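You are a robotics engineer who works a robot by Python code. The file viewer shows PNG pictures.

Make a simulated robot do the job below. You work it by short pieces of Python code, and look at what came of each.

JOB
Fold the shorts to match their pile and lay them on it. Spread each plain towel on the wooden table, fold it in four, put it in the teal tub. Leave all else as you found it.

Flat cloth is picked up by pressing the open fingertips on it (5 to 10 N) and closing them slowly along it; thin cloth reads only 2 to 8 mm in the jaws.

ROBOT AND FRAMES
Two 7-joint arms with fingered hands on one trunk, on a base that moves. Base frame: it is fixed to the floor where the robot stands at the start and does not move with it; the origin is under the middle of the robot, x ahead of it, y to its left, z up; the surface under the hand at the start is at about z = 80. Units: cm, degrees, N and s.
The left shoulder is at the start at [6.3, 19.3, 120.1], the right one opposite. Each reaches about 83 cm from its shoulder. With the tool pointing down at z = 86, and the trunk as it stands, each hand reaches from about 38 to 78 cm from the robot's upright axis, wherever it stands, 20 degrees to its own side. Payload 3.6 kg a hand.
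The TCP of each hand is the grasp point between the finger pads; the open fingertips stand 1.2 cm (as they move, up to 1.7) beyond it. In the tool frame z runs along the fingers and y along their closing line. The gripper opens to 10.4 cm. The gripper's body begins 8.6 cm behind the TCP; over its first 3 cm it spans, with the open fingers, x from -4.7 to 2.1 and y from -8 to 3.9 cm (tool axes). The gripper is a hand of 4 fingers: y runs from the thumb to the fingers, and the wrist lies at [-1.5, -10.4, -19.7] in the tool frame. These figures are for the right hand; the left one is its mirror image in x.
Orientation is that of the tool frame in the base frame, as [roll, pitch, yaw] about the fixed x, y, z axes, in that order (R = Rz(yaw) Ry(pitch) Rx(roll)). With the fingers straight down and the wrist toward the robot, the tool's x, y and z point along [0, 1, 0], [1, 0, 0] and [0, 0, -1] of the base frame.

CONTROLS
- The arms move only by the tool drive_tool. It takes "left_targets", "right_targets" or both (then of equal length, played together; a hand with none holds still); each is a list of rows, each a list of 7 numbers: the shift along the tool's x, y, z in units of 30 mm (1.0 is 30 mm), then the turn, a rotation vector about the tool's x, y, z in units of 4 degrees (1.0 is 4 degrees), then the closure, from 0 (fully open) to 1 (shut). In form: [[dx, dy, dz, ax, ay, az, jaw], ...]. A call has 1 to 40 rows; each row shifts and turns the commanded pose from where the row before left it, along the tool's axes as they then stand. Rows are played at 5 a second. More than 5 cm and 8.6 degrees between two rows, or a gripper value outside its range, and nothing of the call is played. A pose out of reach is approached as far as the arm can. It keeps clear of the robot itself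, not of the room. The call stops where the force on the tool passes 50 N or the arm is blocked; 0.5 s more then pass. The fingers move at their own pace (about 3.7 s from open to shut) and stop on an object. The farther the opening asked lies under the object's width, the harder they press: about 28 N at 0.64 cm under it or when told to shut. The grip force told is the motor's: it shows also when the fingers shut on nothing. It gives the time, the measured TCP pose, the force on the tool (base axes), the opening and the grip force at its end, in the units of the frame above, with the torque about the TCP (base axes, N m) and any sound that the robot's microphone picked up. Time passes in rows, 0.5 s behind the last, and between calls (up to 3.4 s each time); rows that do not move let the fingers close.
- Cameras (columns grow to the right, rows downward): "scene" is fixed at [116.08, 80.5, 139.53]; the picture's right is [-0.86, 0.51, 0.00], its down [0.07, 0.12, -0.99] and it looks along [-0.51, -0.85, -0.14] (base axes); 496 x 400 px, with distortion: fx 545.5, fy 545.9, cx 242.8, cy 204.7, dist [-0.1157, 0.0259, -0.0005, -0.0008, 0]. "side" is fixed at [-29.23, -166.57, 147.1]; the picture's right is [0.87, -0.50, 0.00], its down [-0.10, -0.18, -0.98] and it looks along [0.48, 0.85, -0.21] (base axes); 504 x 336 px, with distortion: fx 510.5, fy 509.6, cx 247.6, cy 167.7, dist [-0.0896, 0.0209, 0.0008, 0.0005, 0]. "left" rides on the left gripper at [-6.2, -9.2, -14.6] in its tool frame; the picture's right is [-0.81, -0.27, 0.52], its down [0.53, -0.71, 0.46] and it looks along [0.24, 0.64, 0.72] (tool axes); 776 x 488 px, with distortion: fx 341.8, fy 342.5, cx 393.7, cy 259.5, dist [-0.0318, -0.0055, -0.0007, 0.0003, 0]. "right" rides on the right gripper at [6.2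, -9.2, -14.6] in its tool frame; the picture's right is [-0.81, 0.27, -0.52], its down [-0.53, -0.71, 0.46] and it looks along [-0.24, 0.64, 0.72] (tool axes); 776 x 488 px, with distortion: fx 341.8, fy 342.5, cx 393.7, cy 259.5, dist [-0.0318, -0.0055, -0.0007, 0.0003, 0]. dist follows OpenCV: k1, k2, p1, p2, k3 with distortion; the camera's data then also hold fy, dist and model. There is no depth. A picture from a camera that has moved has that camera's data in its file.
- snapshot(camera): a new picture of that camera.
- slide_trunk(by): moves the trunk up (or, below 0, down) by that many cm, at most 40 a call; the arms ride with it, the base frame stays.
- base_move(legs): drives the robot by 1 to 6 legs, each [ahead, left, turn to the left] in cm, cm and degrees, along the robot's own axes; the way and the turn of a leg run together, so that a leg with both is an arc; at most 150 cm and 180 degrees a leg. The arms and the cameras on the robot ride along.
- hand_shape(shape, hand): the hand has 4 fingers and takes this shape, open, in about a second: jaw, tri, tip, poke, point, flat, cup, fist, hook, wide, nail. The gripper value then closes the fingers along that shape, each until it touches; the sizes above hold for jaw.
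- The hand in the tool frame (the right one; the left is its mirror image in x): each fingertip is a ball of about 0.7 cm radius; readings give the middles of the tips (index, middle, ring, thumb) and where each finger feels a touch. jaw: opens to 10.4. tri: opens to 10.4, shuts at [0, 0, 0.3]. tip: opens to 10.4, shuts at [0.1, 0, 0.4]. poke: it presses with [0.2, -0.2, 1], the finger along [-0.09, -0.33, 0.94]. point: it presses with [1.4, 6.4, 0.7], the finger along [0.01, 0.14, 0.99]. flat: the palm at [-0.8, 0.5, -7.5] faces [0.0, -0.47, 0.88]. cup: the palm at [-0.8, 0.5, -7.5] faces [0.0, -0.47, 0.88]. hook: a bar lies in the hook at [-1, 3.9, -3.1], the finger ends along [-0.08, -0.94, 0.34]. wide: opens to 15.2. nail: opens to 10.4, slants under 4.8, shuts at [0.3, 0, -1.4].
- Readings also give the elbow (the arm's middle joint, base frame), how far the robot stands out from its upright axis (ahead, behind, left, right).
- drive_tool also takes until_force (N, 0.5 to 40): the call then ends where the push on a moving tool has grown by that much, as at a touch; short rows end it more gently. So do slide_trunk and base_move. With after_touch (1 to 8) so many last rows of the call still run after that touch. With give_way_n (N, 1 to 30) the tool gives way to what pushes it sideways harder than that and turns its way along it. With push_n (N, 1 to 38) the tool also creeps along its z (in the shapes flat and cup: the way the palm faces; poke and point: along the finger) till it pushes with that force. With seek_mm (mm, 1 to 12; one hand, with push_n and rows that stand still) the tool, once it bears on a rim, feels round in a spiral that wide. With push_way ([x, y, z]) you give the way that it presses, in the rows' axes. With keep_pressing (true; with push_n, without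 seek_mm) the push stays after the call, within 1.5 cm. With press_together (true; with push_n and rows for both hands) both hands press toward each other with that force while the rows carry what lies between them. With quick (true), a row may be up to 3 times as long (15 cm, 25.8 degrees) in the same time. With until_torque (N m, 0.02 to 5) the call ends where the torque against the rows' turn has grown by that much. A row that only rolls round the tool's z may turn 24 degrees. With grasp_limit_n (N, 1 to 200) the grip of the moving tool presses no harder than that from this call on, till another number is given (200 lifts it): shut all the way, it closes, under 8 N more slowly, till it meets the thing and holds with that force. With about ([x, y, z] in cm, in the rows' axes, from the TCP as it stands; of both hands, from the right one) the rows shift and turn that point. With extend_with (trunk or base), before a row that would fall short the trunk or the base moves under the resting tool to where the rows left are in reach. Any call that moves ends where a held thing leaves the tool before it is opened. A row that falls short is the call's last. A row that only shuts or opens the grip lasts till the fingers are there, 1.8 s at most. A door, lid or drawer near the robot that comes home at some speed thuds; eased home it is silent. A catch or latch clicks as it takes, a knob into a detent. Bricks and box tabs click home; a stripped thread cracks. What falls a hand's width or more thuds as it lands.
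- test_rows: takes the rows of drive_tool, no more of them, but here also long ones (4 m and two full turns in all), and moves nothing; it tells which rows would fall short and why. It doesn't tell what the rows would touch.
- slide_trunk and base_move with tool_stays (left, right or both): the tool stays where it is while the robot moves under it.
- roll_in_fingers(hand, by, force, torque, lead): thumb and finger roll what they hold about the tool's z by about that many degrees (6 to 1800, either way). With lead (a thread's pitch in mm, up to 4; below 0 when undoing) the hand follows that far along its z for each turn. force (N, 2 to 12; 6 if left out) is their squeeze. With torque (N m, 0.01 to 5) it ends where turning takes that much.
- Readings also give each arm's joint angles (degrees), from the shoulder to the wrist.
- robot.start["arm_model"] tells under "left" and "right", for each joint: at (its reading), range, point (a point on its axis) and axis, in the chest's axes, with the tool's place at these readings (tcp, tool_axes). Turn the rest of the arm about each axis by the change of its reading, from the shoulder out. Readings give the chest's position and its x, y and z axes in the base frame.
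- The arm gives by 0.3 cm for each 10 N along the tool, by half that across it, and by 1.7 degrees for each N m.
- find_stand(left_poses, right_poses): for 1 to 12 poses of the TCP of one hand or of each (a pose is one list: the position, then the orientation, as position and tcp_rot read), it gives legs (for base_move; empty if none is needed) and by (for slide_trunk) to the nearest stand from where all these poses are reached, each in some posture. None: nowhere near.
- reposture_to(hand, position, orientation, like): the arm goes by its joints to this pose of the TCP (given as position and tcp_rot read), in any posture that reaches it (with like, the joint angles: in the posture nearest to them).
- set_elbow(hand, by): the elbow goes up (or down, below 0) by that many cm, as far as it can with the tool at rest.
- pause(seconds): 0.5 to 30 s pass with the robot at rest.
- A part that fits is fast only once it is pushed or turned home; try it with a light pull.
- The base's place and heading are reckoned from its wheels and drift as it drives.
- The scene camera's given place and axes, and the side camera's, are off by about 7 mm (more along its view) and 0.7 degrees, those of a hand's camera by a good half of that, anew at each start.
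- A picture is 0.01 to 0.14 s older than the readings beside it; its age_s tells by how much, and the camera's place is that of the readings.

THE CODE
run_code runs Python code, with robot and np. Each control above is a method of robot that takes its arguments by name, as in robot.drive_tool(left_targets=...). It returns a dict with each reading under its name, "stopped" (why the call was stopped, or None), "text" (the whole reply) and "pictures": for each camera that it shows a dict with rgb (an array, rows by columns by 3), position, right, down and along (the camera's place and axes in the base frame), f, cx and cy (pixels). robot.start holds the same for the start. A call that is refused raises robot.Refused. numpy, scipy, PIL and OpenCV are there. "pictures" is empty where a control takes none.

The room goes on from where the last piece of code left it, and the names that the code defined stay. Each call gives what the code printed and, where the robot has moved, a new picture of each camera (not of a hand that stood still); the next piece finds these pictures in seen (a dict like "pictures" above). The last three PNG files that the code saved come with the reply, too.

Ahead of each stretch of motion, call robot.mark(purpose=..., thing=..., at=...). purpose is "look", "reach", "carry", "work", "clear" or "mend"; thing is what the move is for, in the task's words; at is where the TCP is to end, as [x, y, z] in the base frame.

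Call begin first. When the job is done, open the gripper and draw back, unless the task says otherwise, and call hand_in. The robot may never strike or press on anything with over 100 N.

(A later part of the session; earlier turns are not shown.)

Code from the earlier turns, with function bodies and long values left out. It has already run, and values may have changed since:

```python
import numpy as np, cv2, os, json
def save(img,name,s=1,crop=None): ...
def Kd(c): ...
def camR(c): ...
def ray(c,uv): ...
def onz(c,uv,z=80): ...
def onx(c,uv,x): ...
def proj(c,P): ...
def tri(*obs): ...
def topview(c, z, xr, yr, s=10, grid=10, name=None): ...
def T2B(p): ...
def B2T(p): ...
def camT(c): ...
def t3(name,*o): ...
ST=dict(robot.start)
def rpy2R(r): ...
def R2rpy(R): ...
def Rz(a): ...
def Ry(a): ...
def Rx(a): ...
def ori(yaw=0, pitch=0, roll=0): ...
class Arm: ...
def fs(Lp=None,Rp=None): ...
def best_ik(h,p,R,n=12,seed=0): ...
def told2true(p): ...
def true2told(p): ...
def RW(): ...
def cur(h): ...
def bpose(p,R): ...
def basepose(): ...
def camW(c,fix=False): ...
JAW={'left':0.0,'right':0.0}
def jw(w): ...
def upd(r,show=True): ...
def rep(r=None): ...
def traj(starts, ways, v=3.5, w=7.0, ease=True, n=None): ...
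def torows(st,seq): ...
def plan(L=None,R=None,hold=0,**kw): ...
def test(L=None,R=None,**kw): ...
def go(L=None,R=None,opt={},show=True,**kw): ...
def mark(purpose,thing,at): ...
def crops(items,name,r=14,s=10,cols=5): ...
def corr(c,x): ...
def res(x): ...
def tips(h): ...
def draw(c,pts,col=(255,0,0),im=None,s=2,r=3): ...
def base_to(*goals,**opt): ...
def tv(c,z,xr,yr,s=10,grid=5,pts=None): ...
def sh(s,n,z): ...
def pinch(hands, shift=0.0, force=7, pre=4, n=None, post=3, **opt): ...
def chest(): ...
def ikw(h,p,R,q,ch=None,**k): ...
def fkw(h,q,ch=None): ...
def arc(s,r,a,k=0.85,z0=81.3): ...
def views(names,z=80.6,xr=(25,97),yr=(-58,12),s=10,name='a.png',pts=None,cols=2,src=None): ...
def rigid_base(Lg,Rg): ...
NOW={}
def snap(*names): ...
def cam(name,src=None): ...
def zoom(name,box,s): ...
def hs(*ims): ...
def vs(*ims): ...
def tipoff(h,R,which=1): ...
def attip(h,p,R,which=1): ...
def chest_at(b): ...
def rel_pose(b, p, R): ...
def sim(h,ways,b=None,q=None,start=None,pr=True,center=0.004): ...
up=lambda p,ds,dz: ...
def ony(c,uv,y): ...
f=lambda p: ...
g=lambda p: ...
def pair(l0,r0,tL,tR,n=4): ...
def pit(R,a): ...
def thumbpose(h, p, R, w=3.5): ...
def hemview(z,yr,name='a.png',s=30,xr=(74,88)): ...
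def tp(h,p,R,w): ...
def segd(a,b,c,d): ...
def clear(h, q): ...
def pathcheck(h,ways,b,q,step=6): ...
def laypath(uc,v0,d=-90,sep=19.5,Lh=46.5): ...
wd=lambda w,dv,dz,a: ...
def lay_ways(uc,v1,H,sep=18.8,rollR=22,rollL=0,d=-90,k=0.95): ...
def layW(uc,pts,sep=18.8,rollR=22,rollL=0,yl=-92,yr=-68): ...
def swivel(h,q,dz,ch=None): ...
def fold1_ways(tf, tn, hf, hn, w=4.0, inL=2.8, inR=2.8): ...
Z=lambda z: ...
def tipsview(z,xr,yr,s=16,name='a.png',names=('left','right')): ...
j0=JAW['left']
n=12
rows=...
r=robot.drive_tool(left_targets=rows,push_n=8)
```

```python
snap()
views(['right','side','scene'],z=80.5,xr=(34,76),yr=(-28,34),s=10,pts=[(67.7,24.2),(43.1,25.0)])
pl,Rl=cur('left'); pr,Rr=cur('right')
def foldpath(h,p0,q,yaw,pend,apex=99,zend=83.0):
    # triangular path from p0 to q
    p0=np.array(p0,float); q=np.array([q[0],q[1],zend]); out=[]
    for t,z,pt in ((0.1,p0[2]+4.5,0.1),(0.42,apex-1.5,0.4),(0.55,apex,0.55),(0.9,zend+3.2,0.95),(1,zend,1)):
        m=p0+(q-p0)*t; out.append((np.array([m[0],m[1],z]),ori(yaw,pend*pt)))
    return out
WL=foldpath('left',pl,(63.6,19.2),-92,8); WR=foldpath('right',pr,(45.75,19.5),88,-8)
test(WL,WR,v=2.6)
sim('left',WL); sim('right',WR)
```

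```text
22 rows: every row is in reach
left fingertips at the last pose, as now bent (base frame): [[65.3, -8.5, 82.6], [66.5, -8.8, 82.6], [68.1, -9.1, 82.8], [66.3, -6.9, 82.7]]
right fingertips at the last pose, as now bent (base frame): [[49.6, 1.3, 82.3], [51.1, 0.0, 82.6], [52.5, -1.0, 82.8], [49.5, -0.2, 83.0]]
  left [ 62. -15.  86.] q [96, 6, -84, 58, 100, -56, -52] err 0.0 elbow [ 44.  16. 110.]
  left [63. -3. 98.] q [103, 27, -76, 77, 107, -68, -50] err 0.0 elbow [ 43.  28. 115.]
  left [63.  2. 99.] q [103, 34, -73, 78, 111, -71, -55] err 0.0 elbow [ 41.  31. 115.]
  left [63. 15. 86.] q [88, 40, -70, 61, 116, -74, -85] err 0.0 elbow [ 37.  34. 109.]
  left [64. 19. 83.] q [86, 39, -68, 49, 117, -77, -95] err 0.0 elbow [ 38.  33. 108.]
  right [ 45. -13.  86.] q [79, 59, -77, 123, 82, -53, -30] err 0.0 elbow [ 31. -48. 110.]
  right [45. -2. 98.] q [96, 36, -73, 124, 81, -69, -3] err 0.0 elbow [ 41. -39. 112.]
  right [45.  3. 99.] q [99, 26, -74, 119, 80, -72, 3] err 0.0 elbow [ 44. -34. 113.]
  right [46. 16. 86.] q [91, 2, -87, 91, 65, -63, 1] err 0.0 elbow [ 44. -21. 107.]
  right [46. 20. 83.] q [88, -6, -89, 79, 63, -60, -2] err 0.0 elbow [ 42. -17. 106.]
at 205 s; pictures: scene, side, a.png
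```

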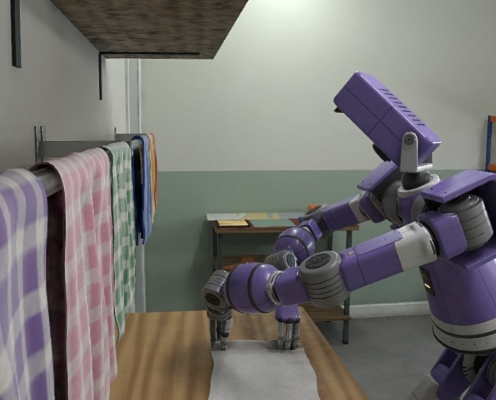

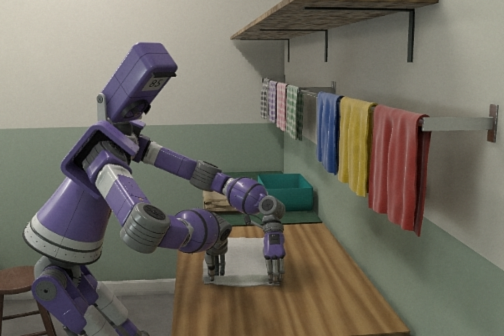

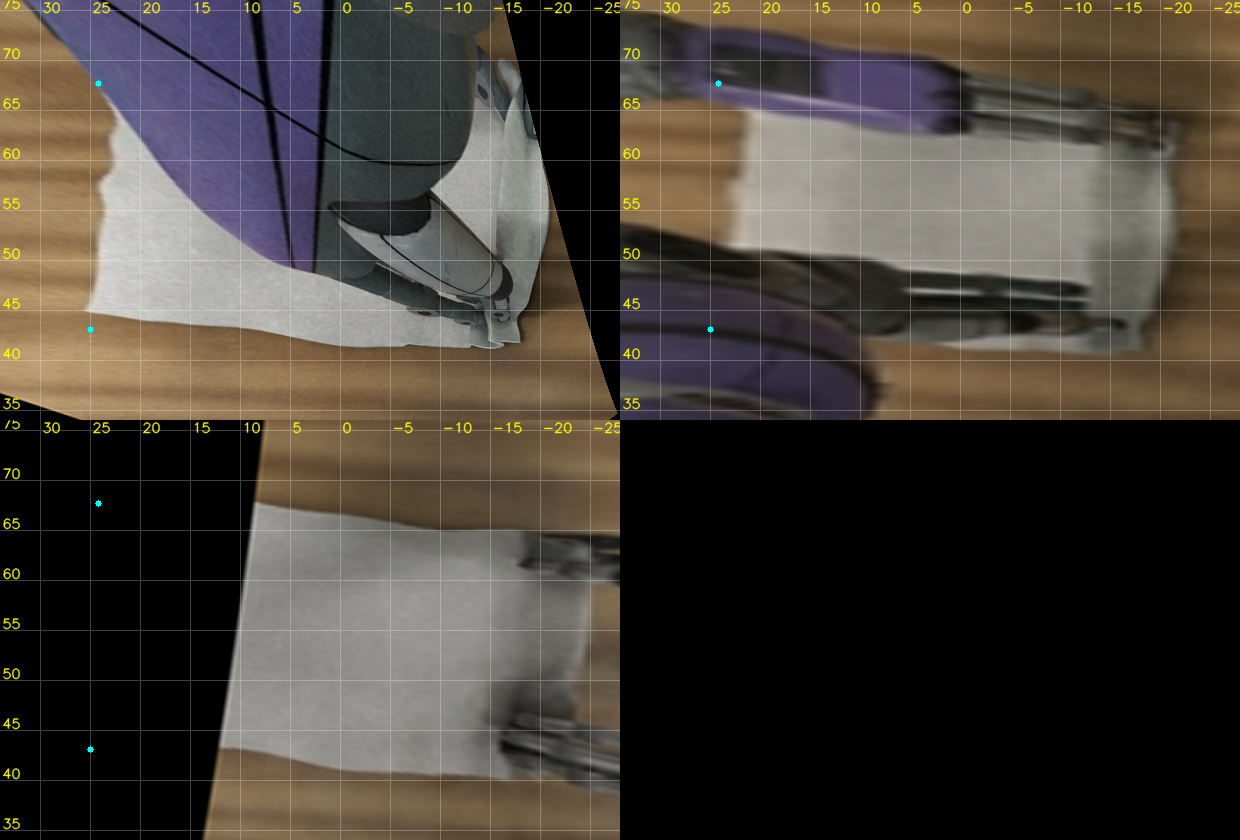

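```python
def foldpath(h,q,yaw0,yaw1,pend,apex=99,zend=83.0):
    p0=cur(h)[0]; q=np.array([q[0],q[1],zend]); out=[]
    for t,z,pt in ((0.1,p0[2]+4.5,0.1),(0.45,apex-1.0,0.4),(0.58,apex,0.55),(0.9,zend+4.5,0.95),(1,zend,1)):
        m=p0+(q-p0)*t; out.append((np.array([m[0],m[1],z]),ori(yaw0+(yaw1-yaw0)*t,pend*pt)))
    return out
WL=foldpath('left',(65.0,15.3),-92,-96,8,apex=98,zend=84); WR=foldpath('right',(47.4,18.0),88,84,-10,apex=98,zend=84)
t=test(WL,WR,v=2.4)
if 'every row' in t['text']:
    mark('work','white towel',(65,15.3,84))
    r=go(WL,WR,v=2.4)
    snap()
    views(['left','right','side','scene'],z=80.5,xr=(34,76),yr=(-15,34),s=12,pts=np.vstack([tips('left'),tips('right')]))
```

```text
22 rows: every row is in reach
left fingertips at the last pose, as now bent (base frame): [[65.0, -12.6, 83.6], [66.2, -13.0, 83.6], [67.8, -13.4, 83.8], [66.1, -11.1, 83.6]]
right fingertips at the last pose, as now bent (base frame): [[50.6, -0.7, 83.3], [52.0, -2.1, 83.6], [53.4, -3.2, 83.8], [50.4, -2.2, 84.0]]
22 rows
left [64.9 15.4 83.6] z [-0.02 -0.13 -0.99] y [-0.1  -0.99  0.13] F [-1.3  0.1 -0.1] w 0.27 g 28.0 q [90, 33, -71, 45, 117, -79, -95]
right [47.5 18.  84. ] z [-0.02 -0.17 -0.99] y [ 0.1   0.98 -0.17] F [ 1.5 -0.1  0. ] w 0.12 g 28.3 q [90, -4, -88, 80, 64, -62, 1]
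t 210.0 base [ 8.3 -4.1  0.8] chest [10.54, -8.83, 120.76] [0.8361, -0.3411, -0.4297] out [64.0, 26.0, 43.0, 26.0]
at 210 s; pictures: scene, right, left, side, a.png
```

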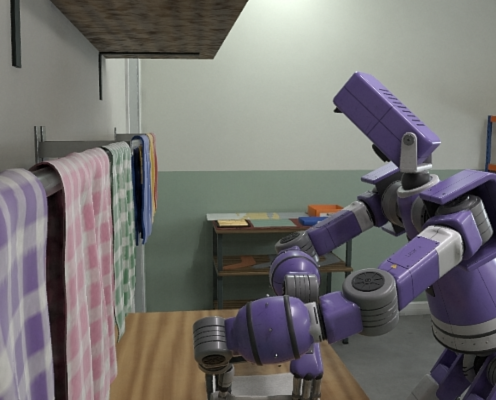

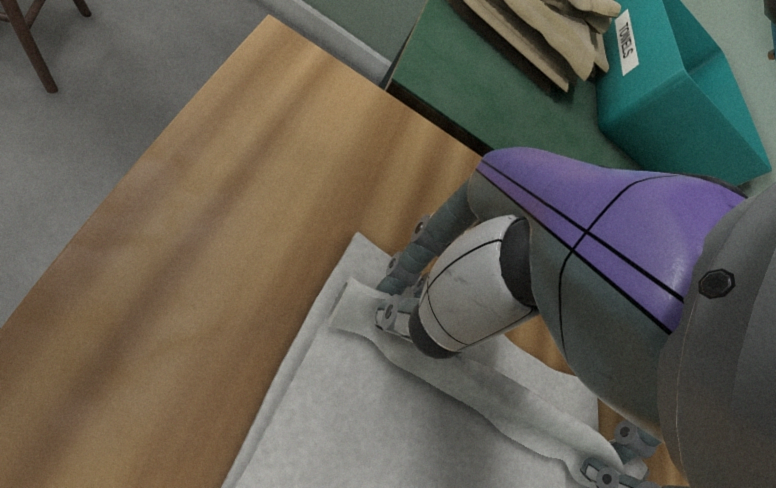

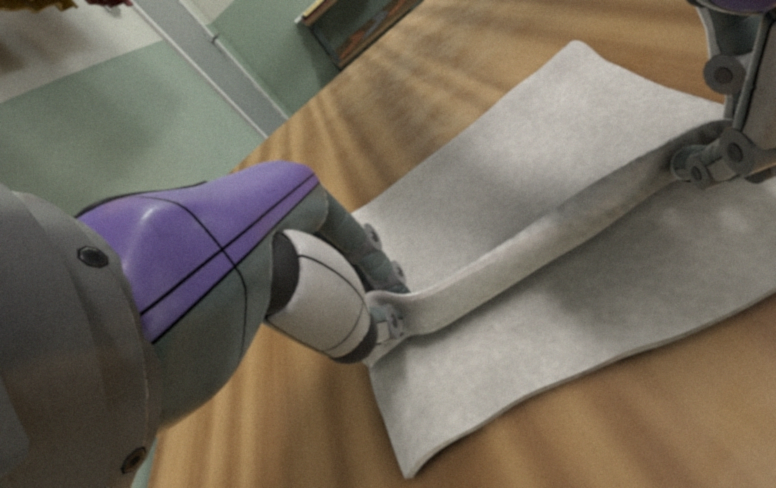

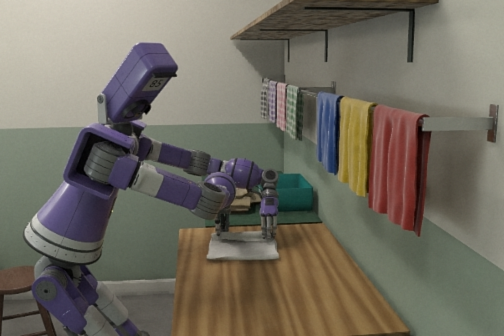

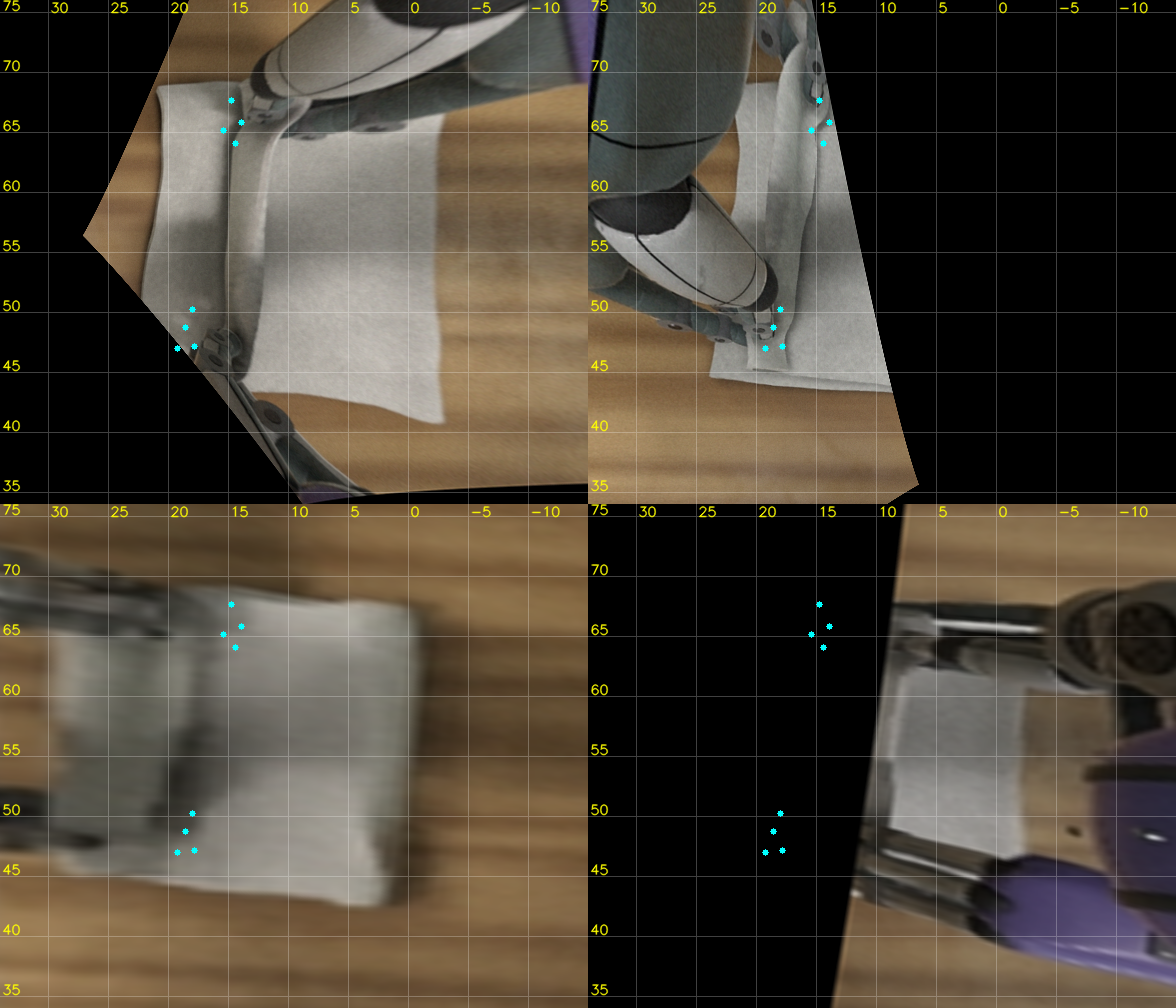

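```python
mark('clear','white towel',(62,19,93))
r=go([((65.0,15.6,83.5),None,jw(1.5)),((65.1,16.6,84.0),None,jw(3.0)),((65.2,18.6,87.5),None,jw(4)),((63,20,93),ori(-85,5),jw(5))],
     [((47.4,18.0,83.5),None,jw(1.5)),((47.5,18.3,84.2),None,jw(3.0)),((47.5,18.6,88),None,jw(4)),((46,15,93),ori(72,-5),jw(5))],n=12,ease=False)
snap()
views(['left','right','side','scene'],z=80.8,xr=(34,76),yr=(-15,34),s=12)
save(np.hstack([zoom('side',(180,200,320,290),5),zoom('scene',(190,310,330,400),5)]),'b.png')
```

```text
12 rows
left [63.  20.1 93. ] z [ 0.01 -0.09 -1.  ] y [ 0.09 -0.99  0.09] F [ 0.2  0.3 -0.5] w 4.78 g 0.1 q [94, 51, -70, 71, 116, -74, -74]
right [46. 15. 93.] z [-0.03 -0.09 -1.  ] y [ 0.31  0.95 -0.09] F [ 0.3 -0.1 -0.1] w 4.79 g 0.0 q [97, 5, -84, 102, 59, -69, 26]
t 212.8 base [ 8.3 -4.1  0.8] chest [10.51, -8.8, 120.9] [0.837, -0.3416, -0.4275] out [60.0, 26.0, 49.0, 26.0]
at 213 s; pictures: scene, right, left, side, a.png, b.png
```

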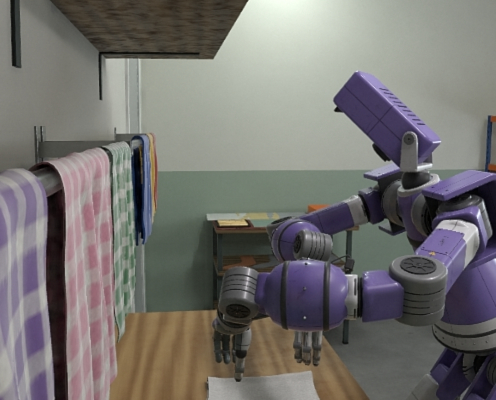

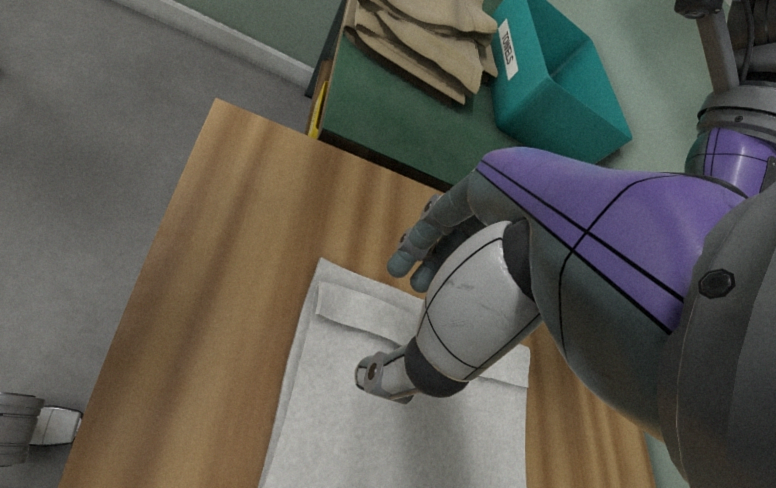

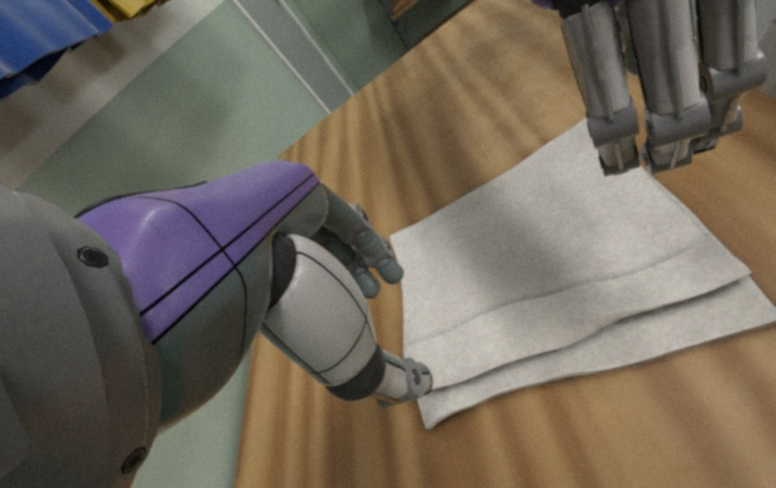

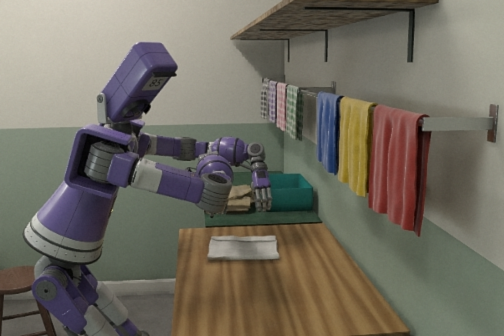

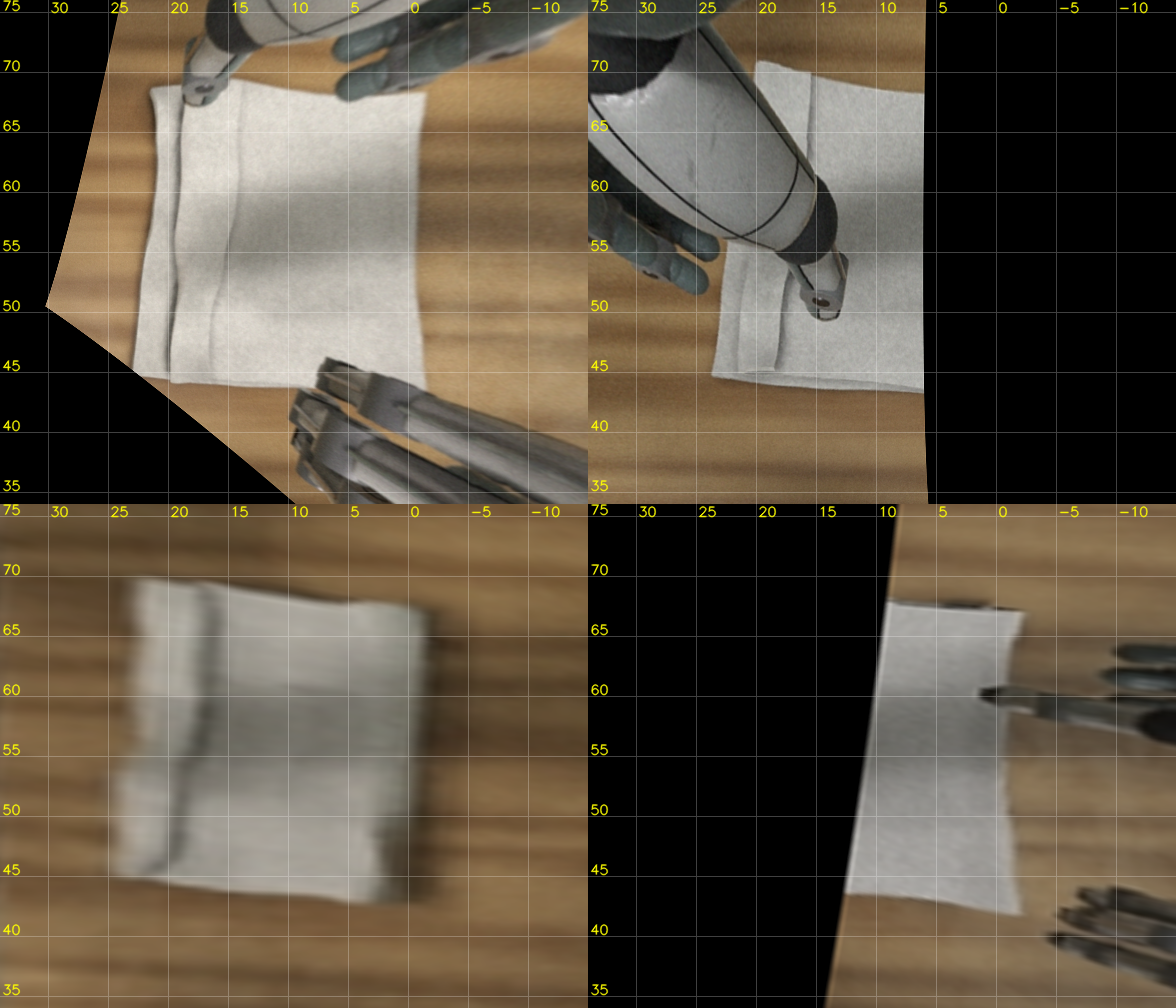

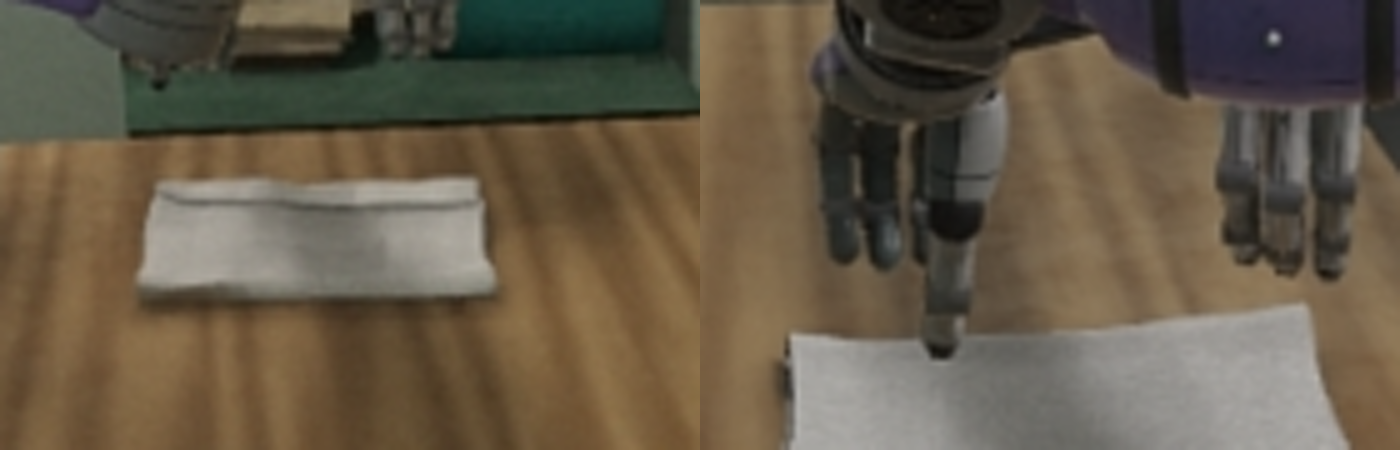

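```python
save(np.hstack([zoom('left',(380,200,776,440),3)]),'a.png')
save(np.hstack([zoom('right',(250,230,560,420),4)]),'b.png')
print(cam('left')['position'],cam('right')['position'])
```

```text
[ 55.95394398  29.93655068 107.08031647] [ 37.89411208   9.39739701 108.09583869]
at 213 s; pictures: a.png, b.png
```

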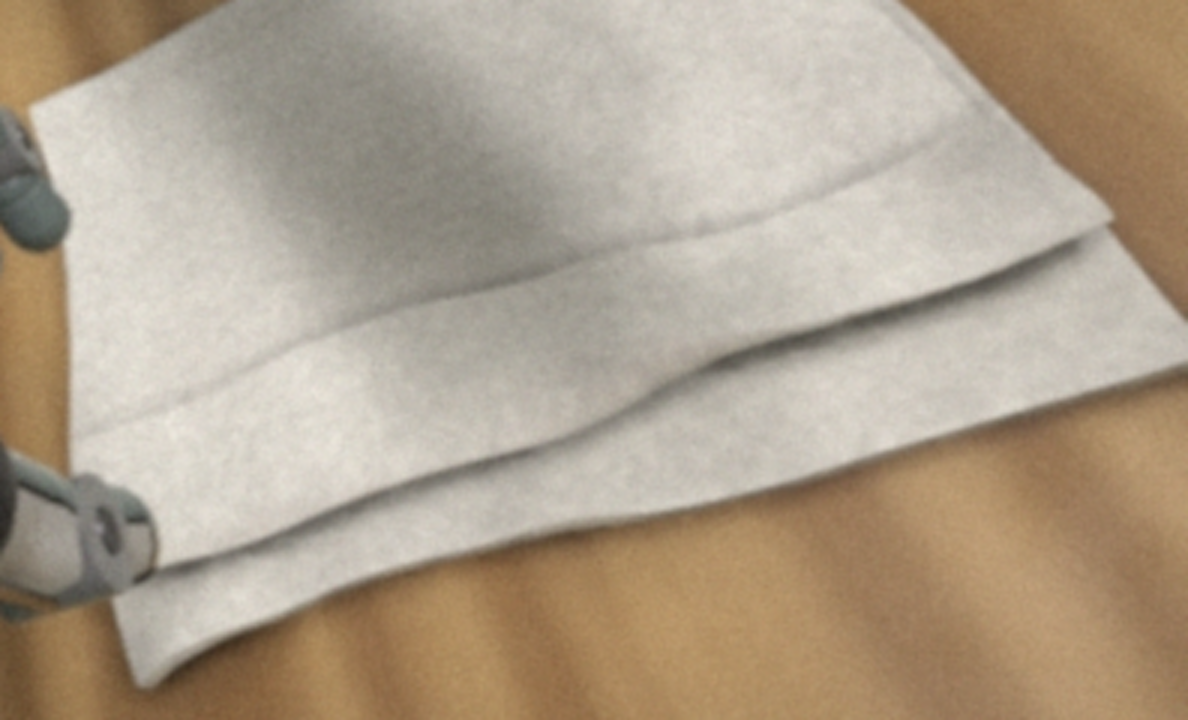

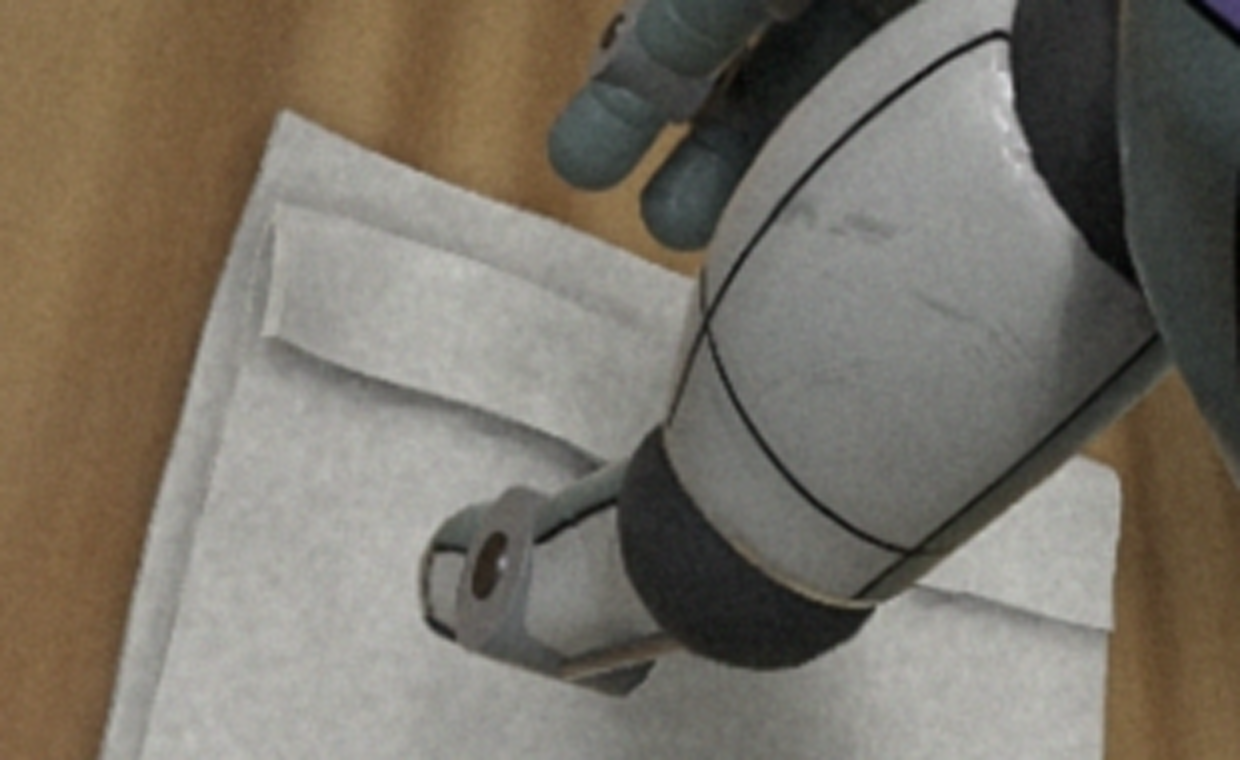

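```python
cl,cr=cam('left'),cam('right')
Lp=lambda x,y:(380+x/3,200+y/3); Rp=lambda x,y:(250+x/4,230+y/4)
print('front near',tri((cl,Lp(1112,215)),(cr,Rp(278,205))))
print('hem near',tri((cl,Lp(975,108)),(cr,Rp(265,335))))
print('hem far',tri((cl,Lp(72,438)),(cr,Rp(1112,628))))
print('head near',onz(cr,Rp(287,110),80.4),'head far',onz(cl,Lp(148,688),80.4))
print('crease far', onz(cl,Lp(30,107),82))
views(['left','right'],z=82.1,xr=(40,74),yr=(8,28),s=25)
```

```text
front near (array([44.8, 20.5, 82.5]), [0.2, 0.2])
hem near (array([45. , 17.5, 82.8]), [0.42, 0.42])
hem far (array([68.1, 15. , 82.6]), [0.18, 0.18])
head near [44.97288699 23.93817295 80.4       ] head far [68.56088096 21.46920374 80.4       ]
crease far [67.65367183  0.12337329 82.        ]
at 213 s; pictures: a.png
```

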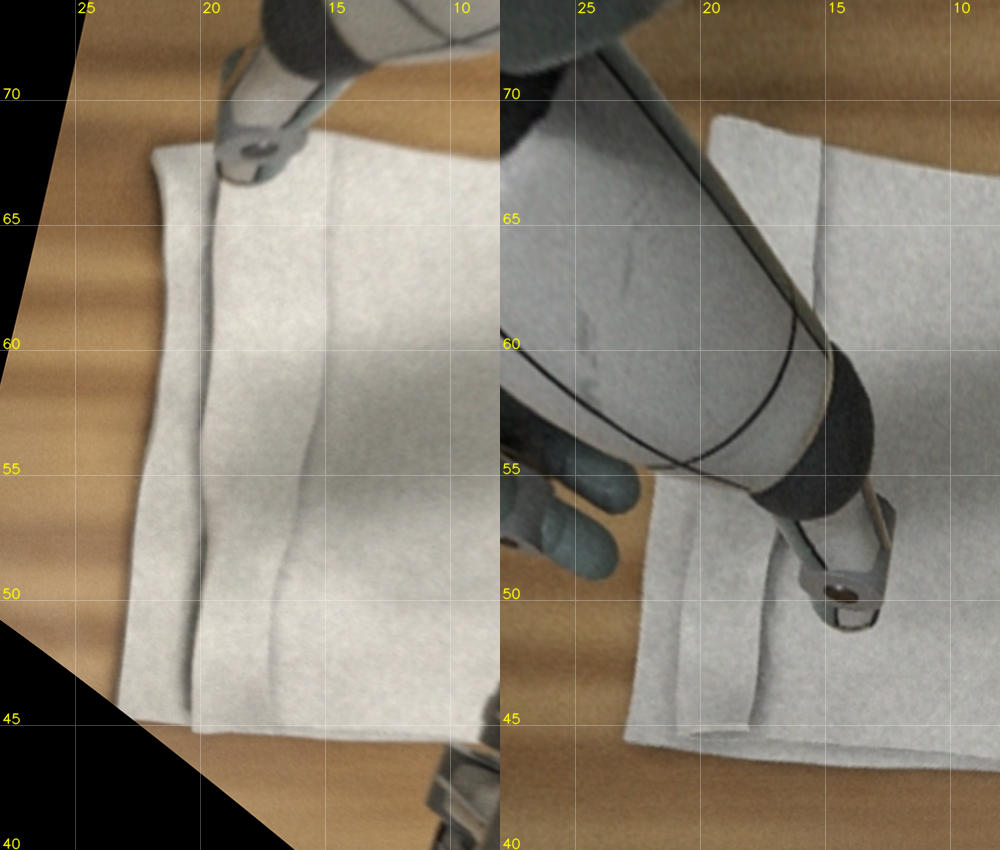

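```python
RL=ori(-96,-25); RR=ori(84,25)
Lt=[(64.2,13.0,85.0),(64.3,13.3,82.1),(64.4,15.6,82.15),(64.6,17.2,83.0),(64.7,18.7,83.9),(64.9,20.5,84.0),(65.1,23.0,83.6),(65.0,24.5,88)]
Rt=[(48.7,15.0,85.0),(48.8,15.4,82.1),(49,17.8,82.15),(49.1,18.8,82.9),(49.2,20,83.6),(49.4,21.6,83.7),(49.6,23.8,83.4),(49.5,25,88)]
WL=[attip('left',p,RL,1) for p in Lt]; WR=[attip('right',p,RR,3) for p in Rt]
t1=test(WL[:2],WR[:2]); t2=test(WL,WR)
sim('left',WL[::2]); sim('right',WR[::2])
```

```text
7 rows: every row is in reach
left fingertips at the last pose, as now bent (base frame): [[62.9, -12.2, 82.1], [64.4, -13.1, 82.1], [65.8, -14.0, 82.4], [66.3, -7.4, 84.9]]
right fingertips at the last pose, as now bent (base frame): [[53.3, 0.4, 84.7], [54.8, -0.5, 84.7], [56.2, -1.4, 85.1], [51.0, -5.0, 82.1]]
12 rows: every row is in reach
left fingertips at the last pose, as now bent (base frame): [[68.0, -2.2, 88.0], [69.5, -3.1, 88.0], [70.9, -4.0, 88.3], [71.4, 2.6, 90.8]]
right fingertips at the last pose, as now bent (base frame): [[57.7, 8.9, 90.6], [59.2, 8.1, 90.6], [60.6, 7.1, 91.0], [55.4, 3.5, 88.0]]
  left [63. 16. 87.] q [100, 36, -85, 73, 90, -77, -61] err 0.0 elbow [ 40.  32. 113.]
  left [64. 19. 84.] q [97, 37, -85, 69, 90, -74, -66] err 0.0 elbow [ 40.  32. 112.]
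  left [64. 22. 86.] q [99, 40, -85, 69, 91, -76, -70] err 0.0 elbow [ 39.  33. 113.]
  left [64. 26. 85.] q [98, 42, -84, 64, 93, -77, -77] err 0.0 elbow [ 38.  34. 113.]
  right [49. 18. 87.] q [83, 15, -88, 94, 66, -24, -8] err 0.0 elbow [ 41. -28. 104.]
  right [49. 21. 84.] q [81, 9, -90, 85, 69, -21, -13] err 0.0 elbow [ 41. -25. 103.]
  right [49. 23. 85.] q [82, 5, -89, 83, 67, -23, -11] err 0.0 elbow [ 42. -23. 103.]
  right [50. 27. 85.] q [83, -2, -89, 74, 71, -22, -15] err 0.0 elbow [ 41. -19. 103.]
at 213 s; pictures: scene, side
```

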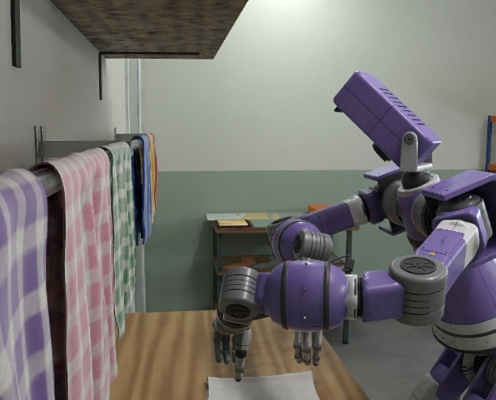

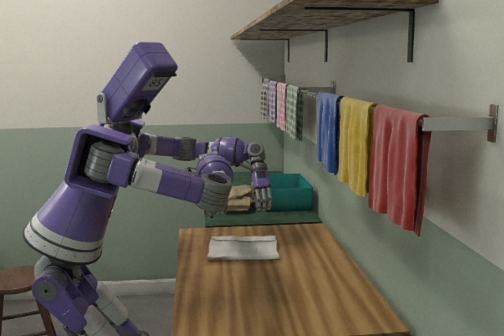

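```python
RR=ori(84,20)
WR=[attip('right',p,RR,3) for p in Rt]
mark('mend','white towel',WL[-2][0])
r=go(WL[:2],WR[:2],v=2.5,show=False)
if not r['stopped']:
    r=go(WL[2:],WR[2:],v=1.2,ease=False)
snap()
views(['left','right','side','scene'],z=81,xr=(34,76),yr=(-10,39),s=12)
```

```text
13 rows
left [64.1 27.4 89.6] z [ 0.04  0.42 -0.91] y [-0.09 -0.9  -0.42] F [ 0.4  0.2 -0.2] w 4.79 g 0.2 q [102, 45, -82, 67, 94, -82, -77]
right [49.8 27.9 89.3] z [ 0.03  0.34 -0.94] y [0.1  0.93 0.34] F [ 0.4 -0.2  0.1] w 4.81 g 0.0 q [88, -6, -86, 75, 67, -33, -6]
t 218.0 base [ 8.3 -4.1  0.8] chest [10.52, -8.82, 120.84] [0.8366, -0.3413, -0.4284] out [62.0, 26.0, 46.0, 26.0]
at 218 s; pictures: scene, right, left, side, a.png
```

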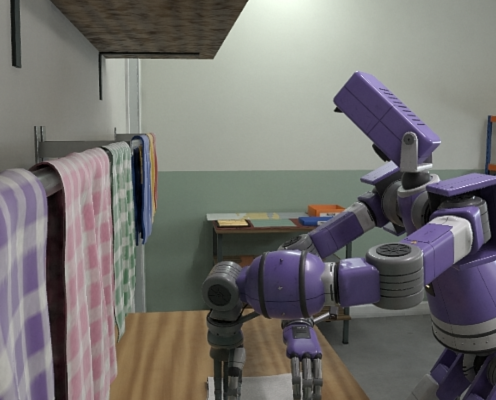

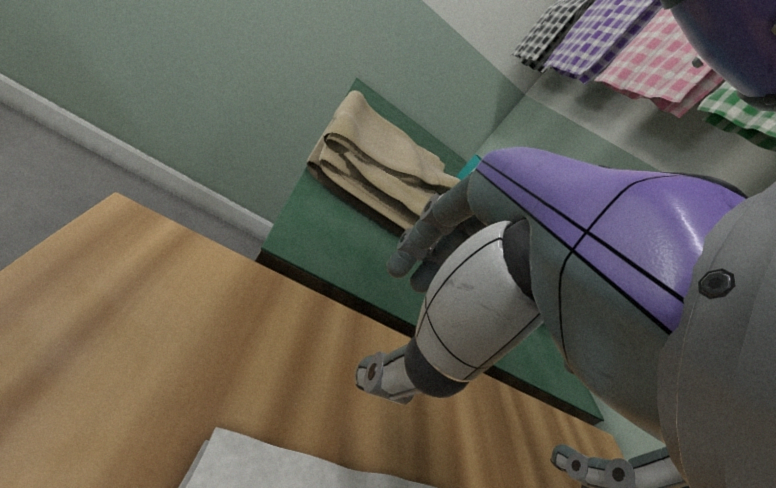

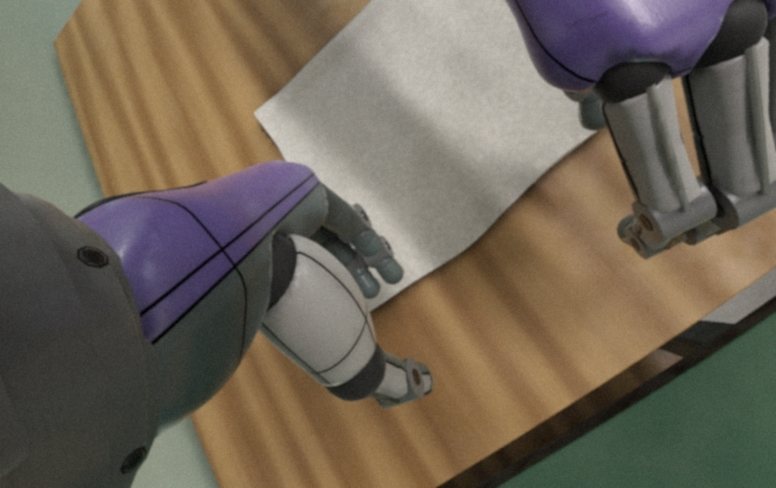

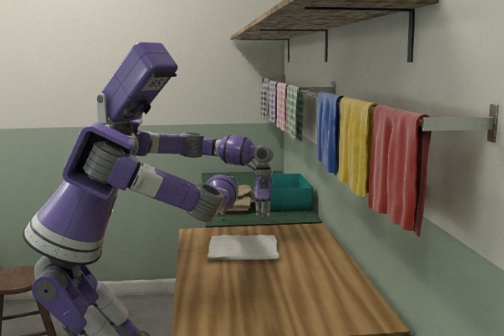

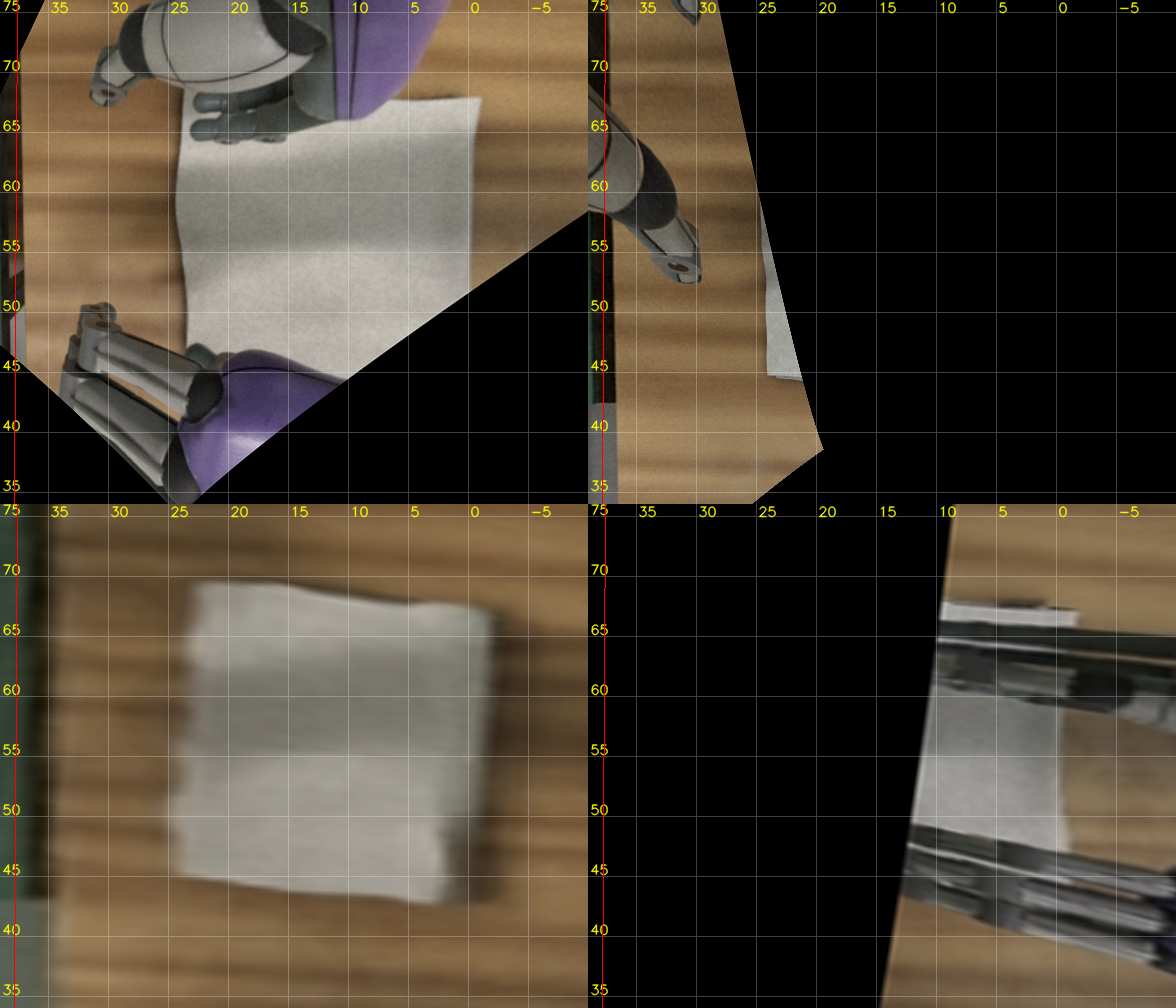

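```python
WL=[((58,27,92),ori(-60,-5),jw(4)),((47,20.5,88.5),ori(-12,5),jw(3.6))]
WR=[((46,12,92),ori(45,10),jw(4)),((45.6,3.8,88.5),ori(4,5),jw(3.6))]
t=test(WL,WR,v=4,w=8)
L2=[((47,20.5,81.4),ori(-12,5)),((55,20,90),ori(-12,-5)),((63.5,19.5,84),ori(-12,-25)),((68,19.5,85),ori(-12,-25))]
R2=[((45.6,3.8,81.4),ori(4,5)),((54,3.3,90),ori(4,-5)),((62.2,2.8,84),ori(4,-25)),((67,2.8,85),ori(4,-25))]
t=test(WL+L2,WR+R2,v=4,w=8)
sim('left',WL+L2); sim('right',WR+R2)
```

```text
13 rows: every row is in reach
left fingertips at the last pose, as now bent (base frame): [[53.6, -2.0, 88.4], [54.6, -0.6, 88.4], [55.5, 0.8, 88.7], [48.7, 2.3, 88.0]]
right fingertips at the last pose, as now bent (base frame): [[46.6, -14.9, 88.4], [46.0, -16.5, 88.4], [45.5, -18.1, 88.8], [40.4, -13.3, 87.9]]
24 rows: every row is in reach
left fingertips at the last pose, as now bent (base frame): [[72.1, -11.0, 83.4], [73.1, -9.6, 83.4], [74.1, -8.3, 83.6], [67.7, -7.1, 86.2]]
right fingertips at the last pose, as now bent (base frame): [[65.4, -24.1, 83.2], [64.8, -25.7, 83.2], [64.5, -27.4, 83.5], [59.8, -22.8, 86.0]]
  left [58. 27. 92.] q [93, 69, -75, 93, 104, -61, -44] err 0.0 elbow [ 27.  44. 115.]
  left [47. 20. 88.] q [77, 85, -82, 140, 24, -49, 66] err 0.0 elbow [ 19.  46. 117.]
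  left [47. 20. 81.] q [69, 78, -87, 131, 8, -44, 75] err 0.0 elbow [ 21.  45. 113.]
  left [55. 20. 90.] q [91, 69, -80, 121, 53, -59, 47] err 0.0 elbow [ 27.  44. 115.]
  left [64. 20. 84.] q [95, 43, -83, 78, 72, -69, 24] err 0.0 elbow [ 38.  35. 112.]
  left [68. 20. 85.] q [98, 35, -82, 62, 75, -70, 15] err 0.0 elbow [ 40.  31. 112.]
  right [46. 12. 92.] q [78, 12, -79, 121, 20, -81, 53] err 0.0 elbow [ 40. -26. 102.]
  right [46.  4. 88.] q [68, 10, -79, 124, 3, -112, 79] err 0.0 elbow [ 37. -26.  97.]
  right [46.  4. 81.] q [63, 13, -85, 117, -3, -101, 82] err 0.0 elbow [ 35. -27.  96.]
  right [54.  3. 90.] q [76, 10, -67, 108, 22, -104, 69] err 0.0 elbow [ 40. -26. 101.]
  right [62.  3. 84.] q [83, 1, -61, 65, 39, -90, 49] err 0.0 elbow [ 42. -21. 104.]
  right [67.  3. 85.] q [90, -6, -60, 45, 42, -83, 40] err 0.0 elbow [ 44. -17. 108.]
at 218 s; pictures: scene, side
```

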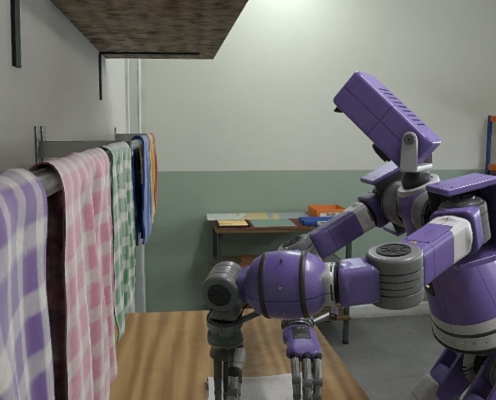

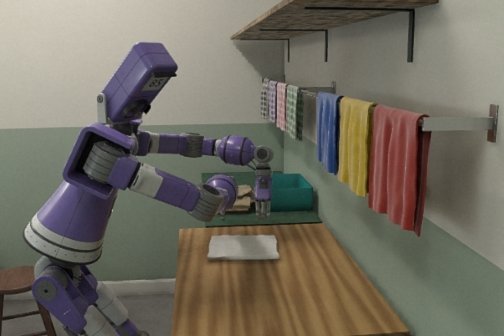

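```python
mark('reach','white towel',(47,20.5,81.4))
r=go(WL,WR,v=4,w=8)
snap()
views(['left','right'],z=80.8,xr=(36,74),yr=(-6,30),s=20,pts=np.vstack([tips('left'),tips('right')]))
```

```text
13 rows
left [47.  20.6 88.5] z [ 0.09 -0.02 -1.  ] y [ 0.97 -0.21  0.09] F [ 0.3  0.3 -0.4] w 3.76 g 0.1 q [78, 85, -83, 140, 24, -48, 66]
right [45.5  3.9 88.5] z [ 0.09  0.01 -1.  ] y [0.99 0.06 0.09] F [ 0.2 -0.  -0.1] w 3.81 g 0.0 q [66, 10, -78, 124, 1, -113, 77]
t 221.2 base [ 8.3 -4.1  0.8] chest [10.55, -8.83, 120.78] [0.8362, -0.3412, -0.4294] out [45.0, 26.0, 57.0, 29.0]
at 221 s; pictures: scene, right, left, side, a.png
```

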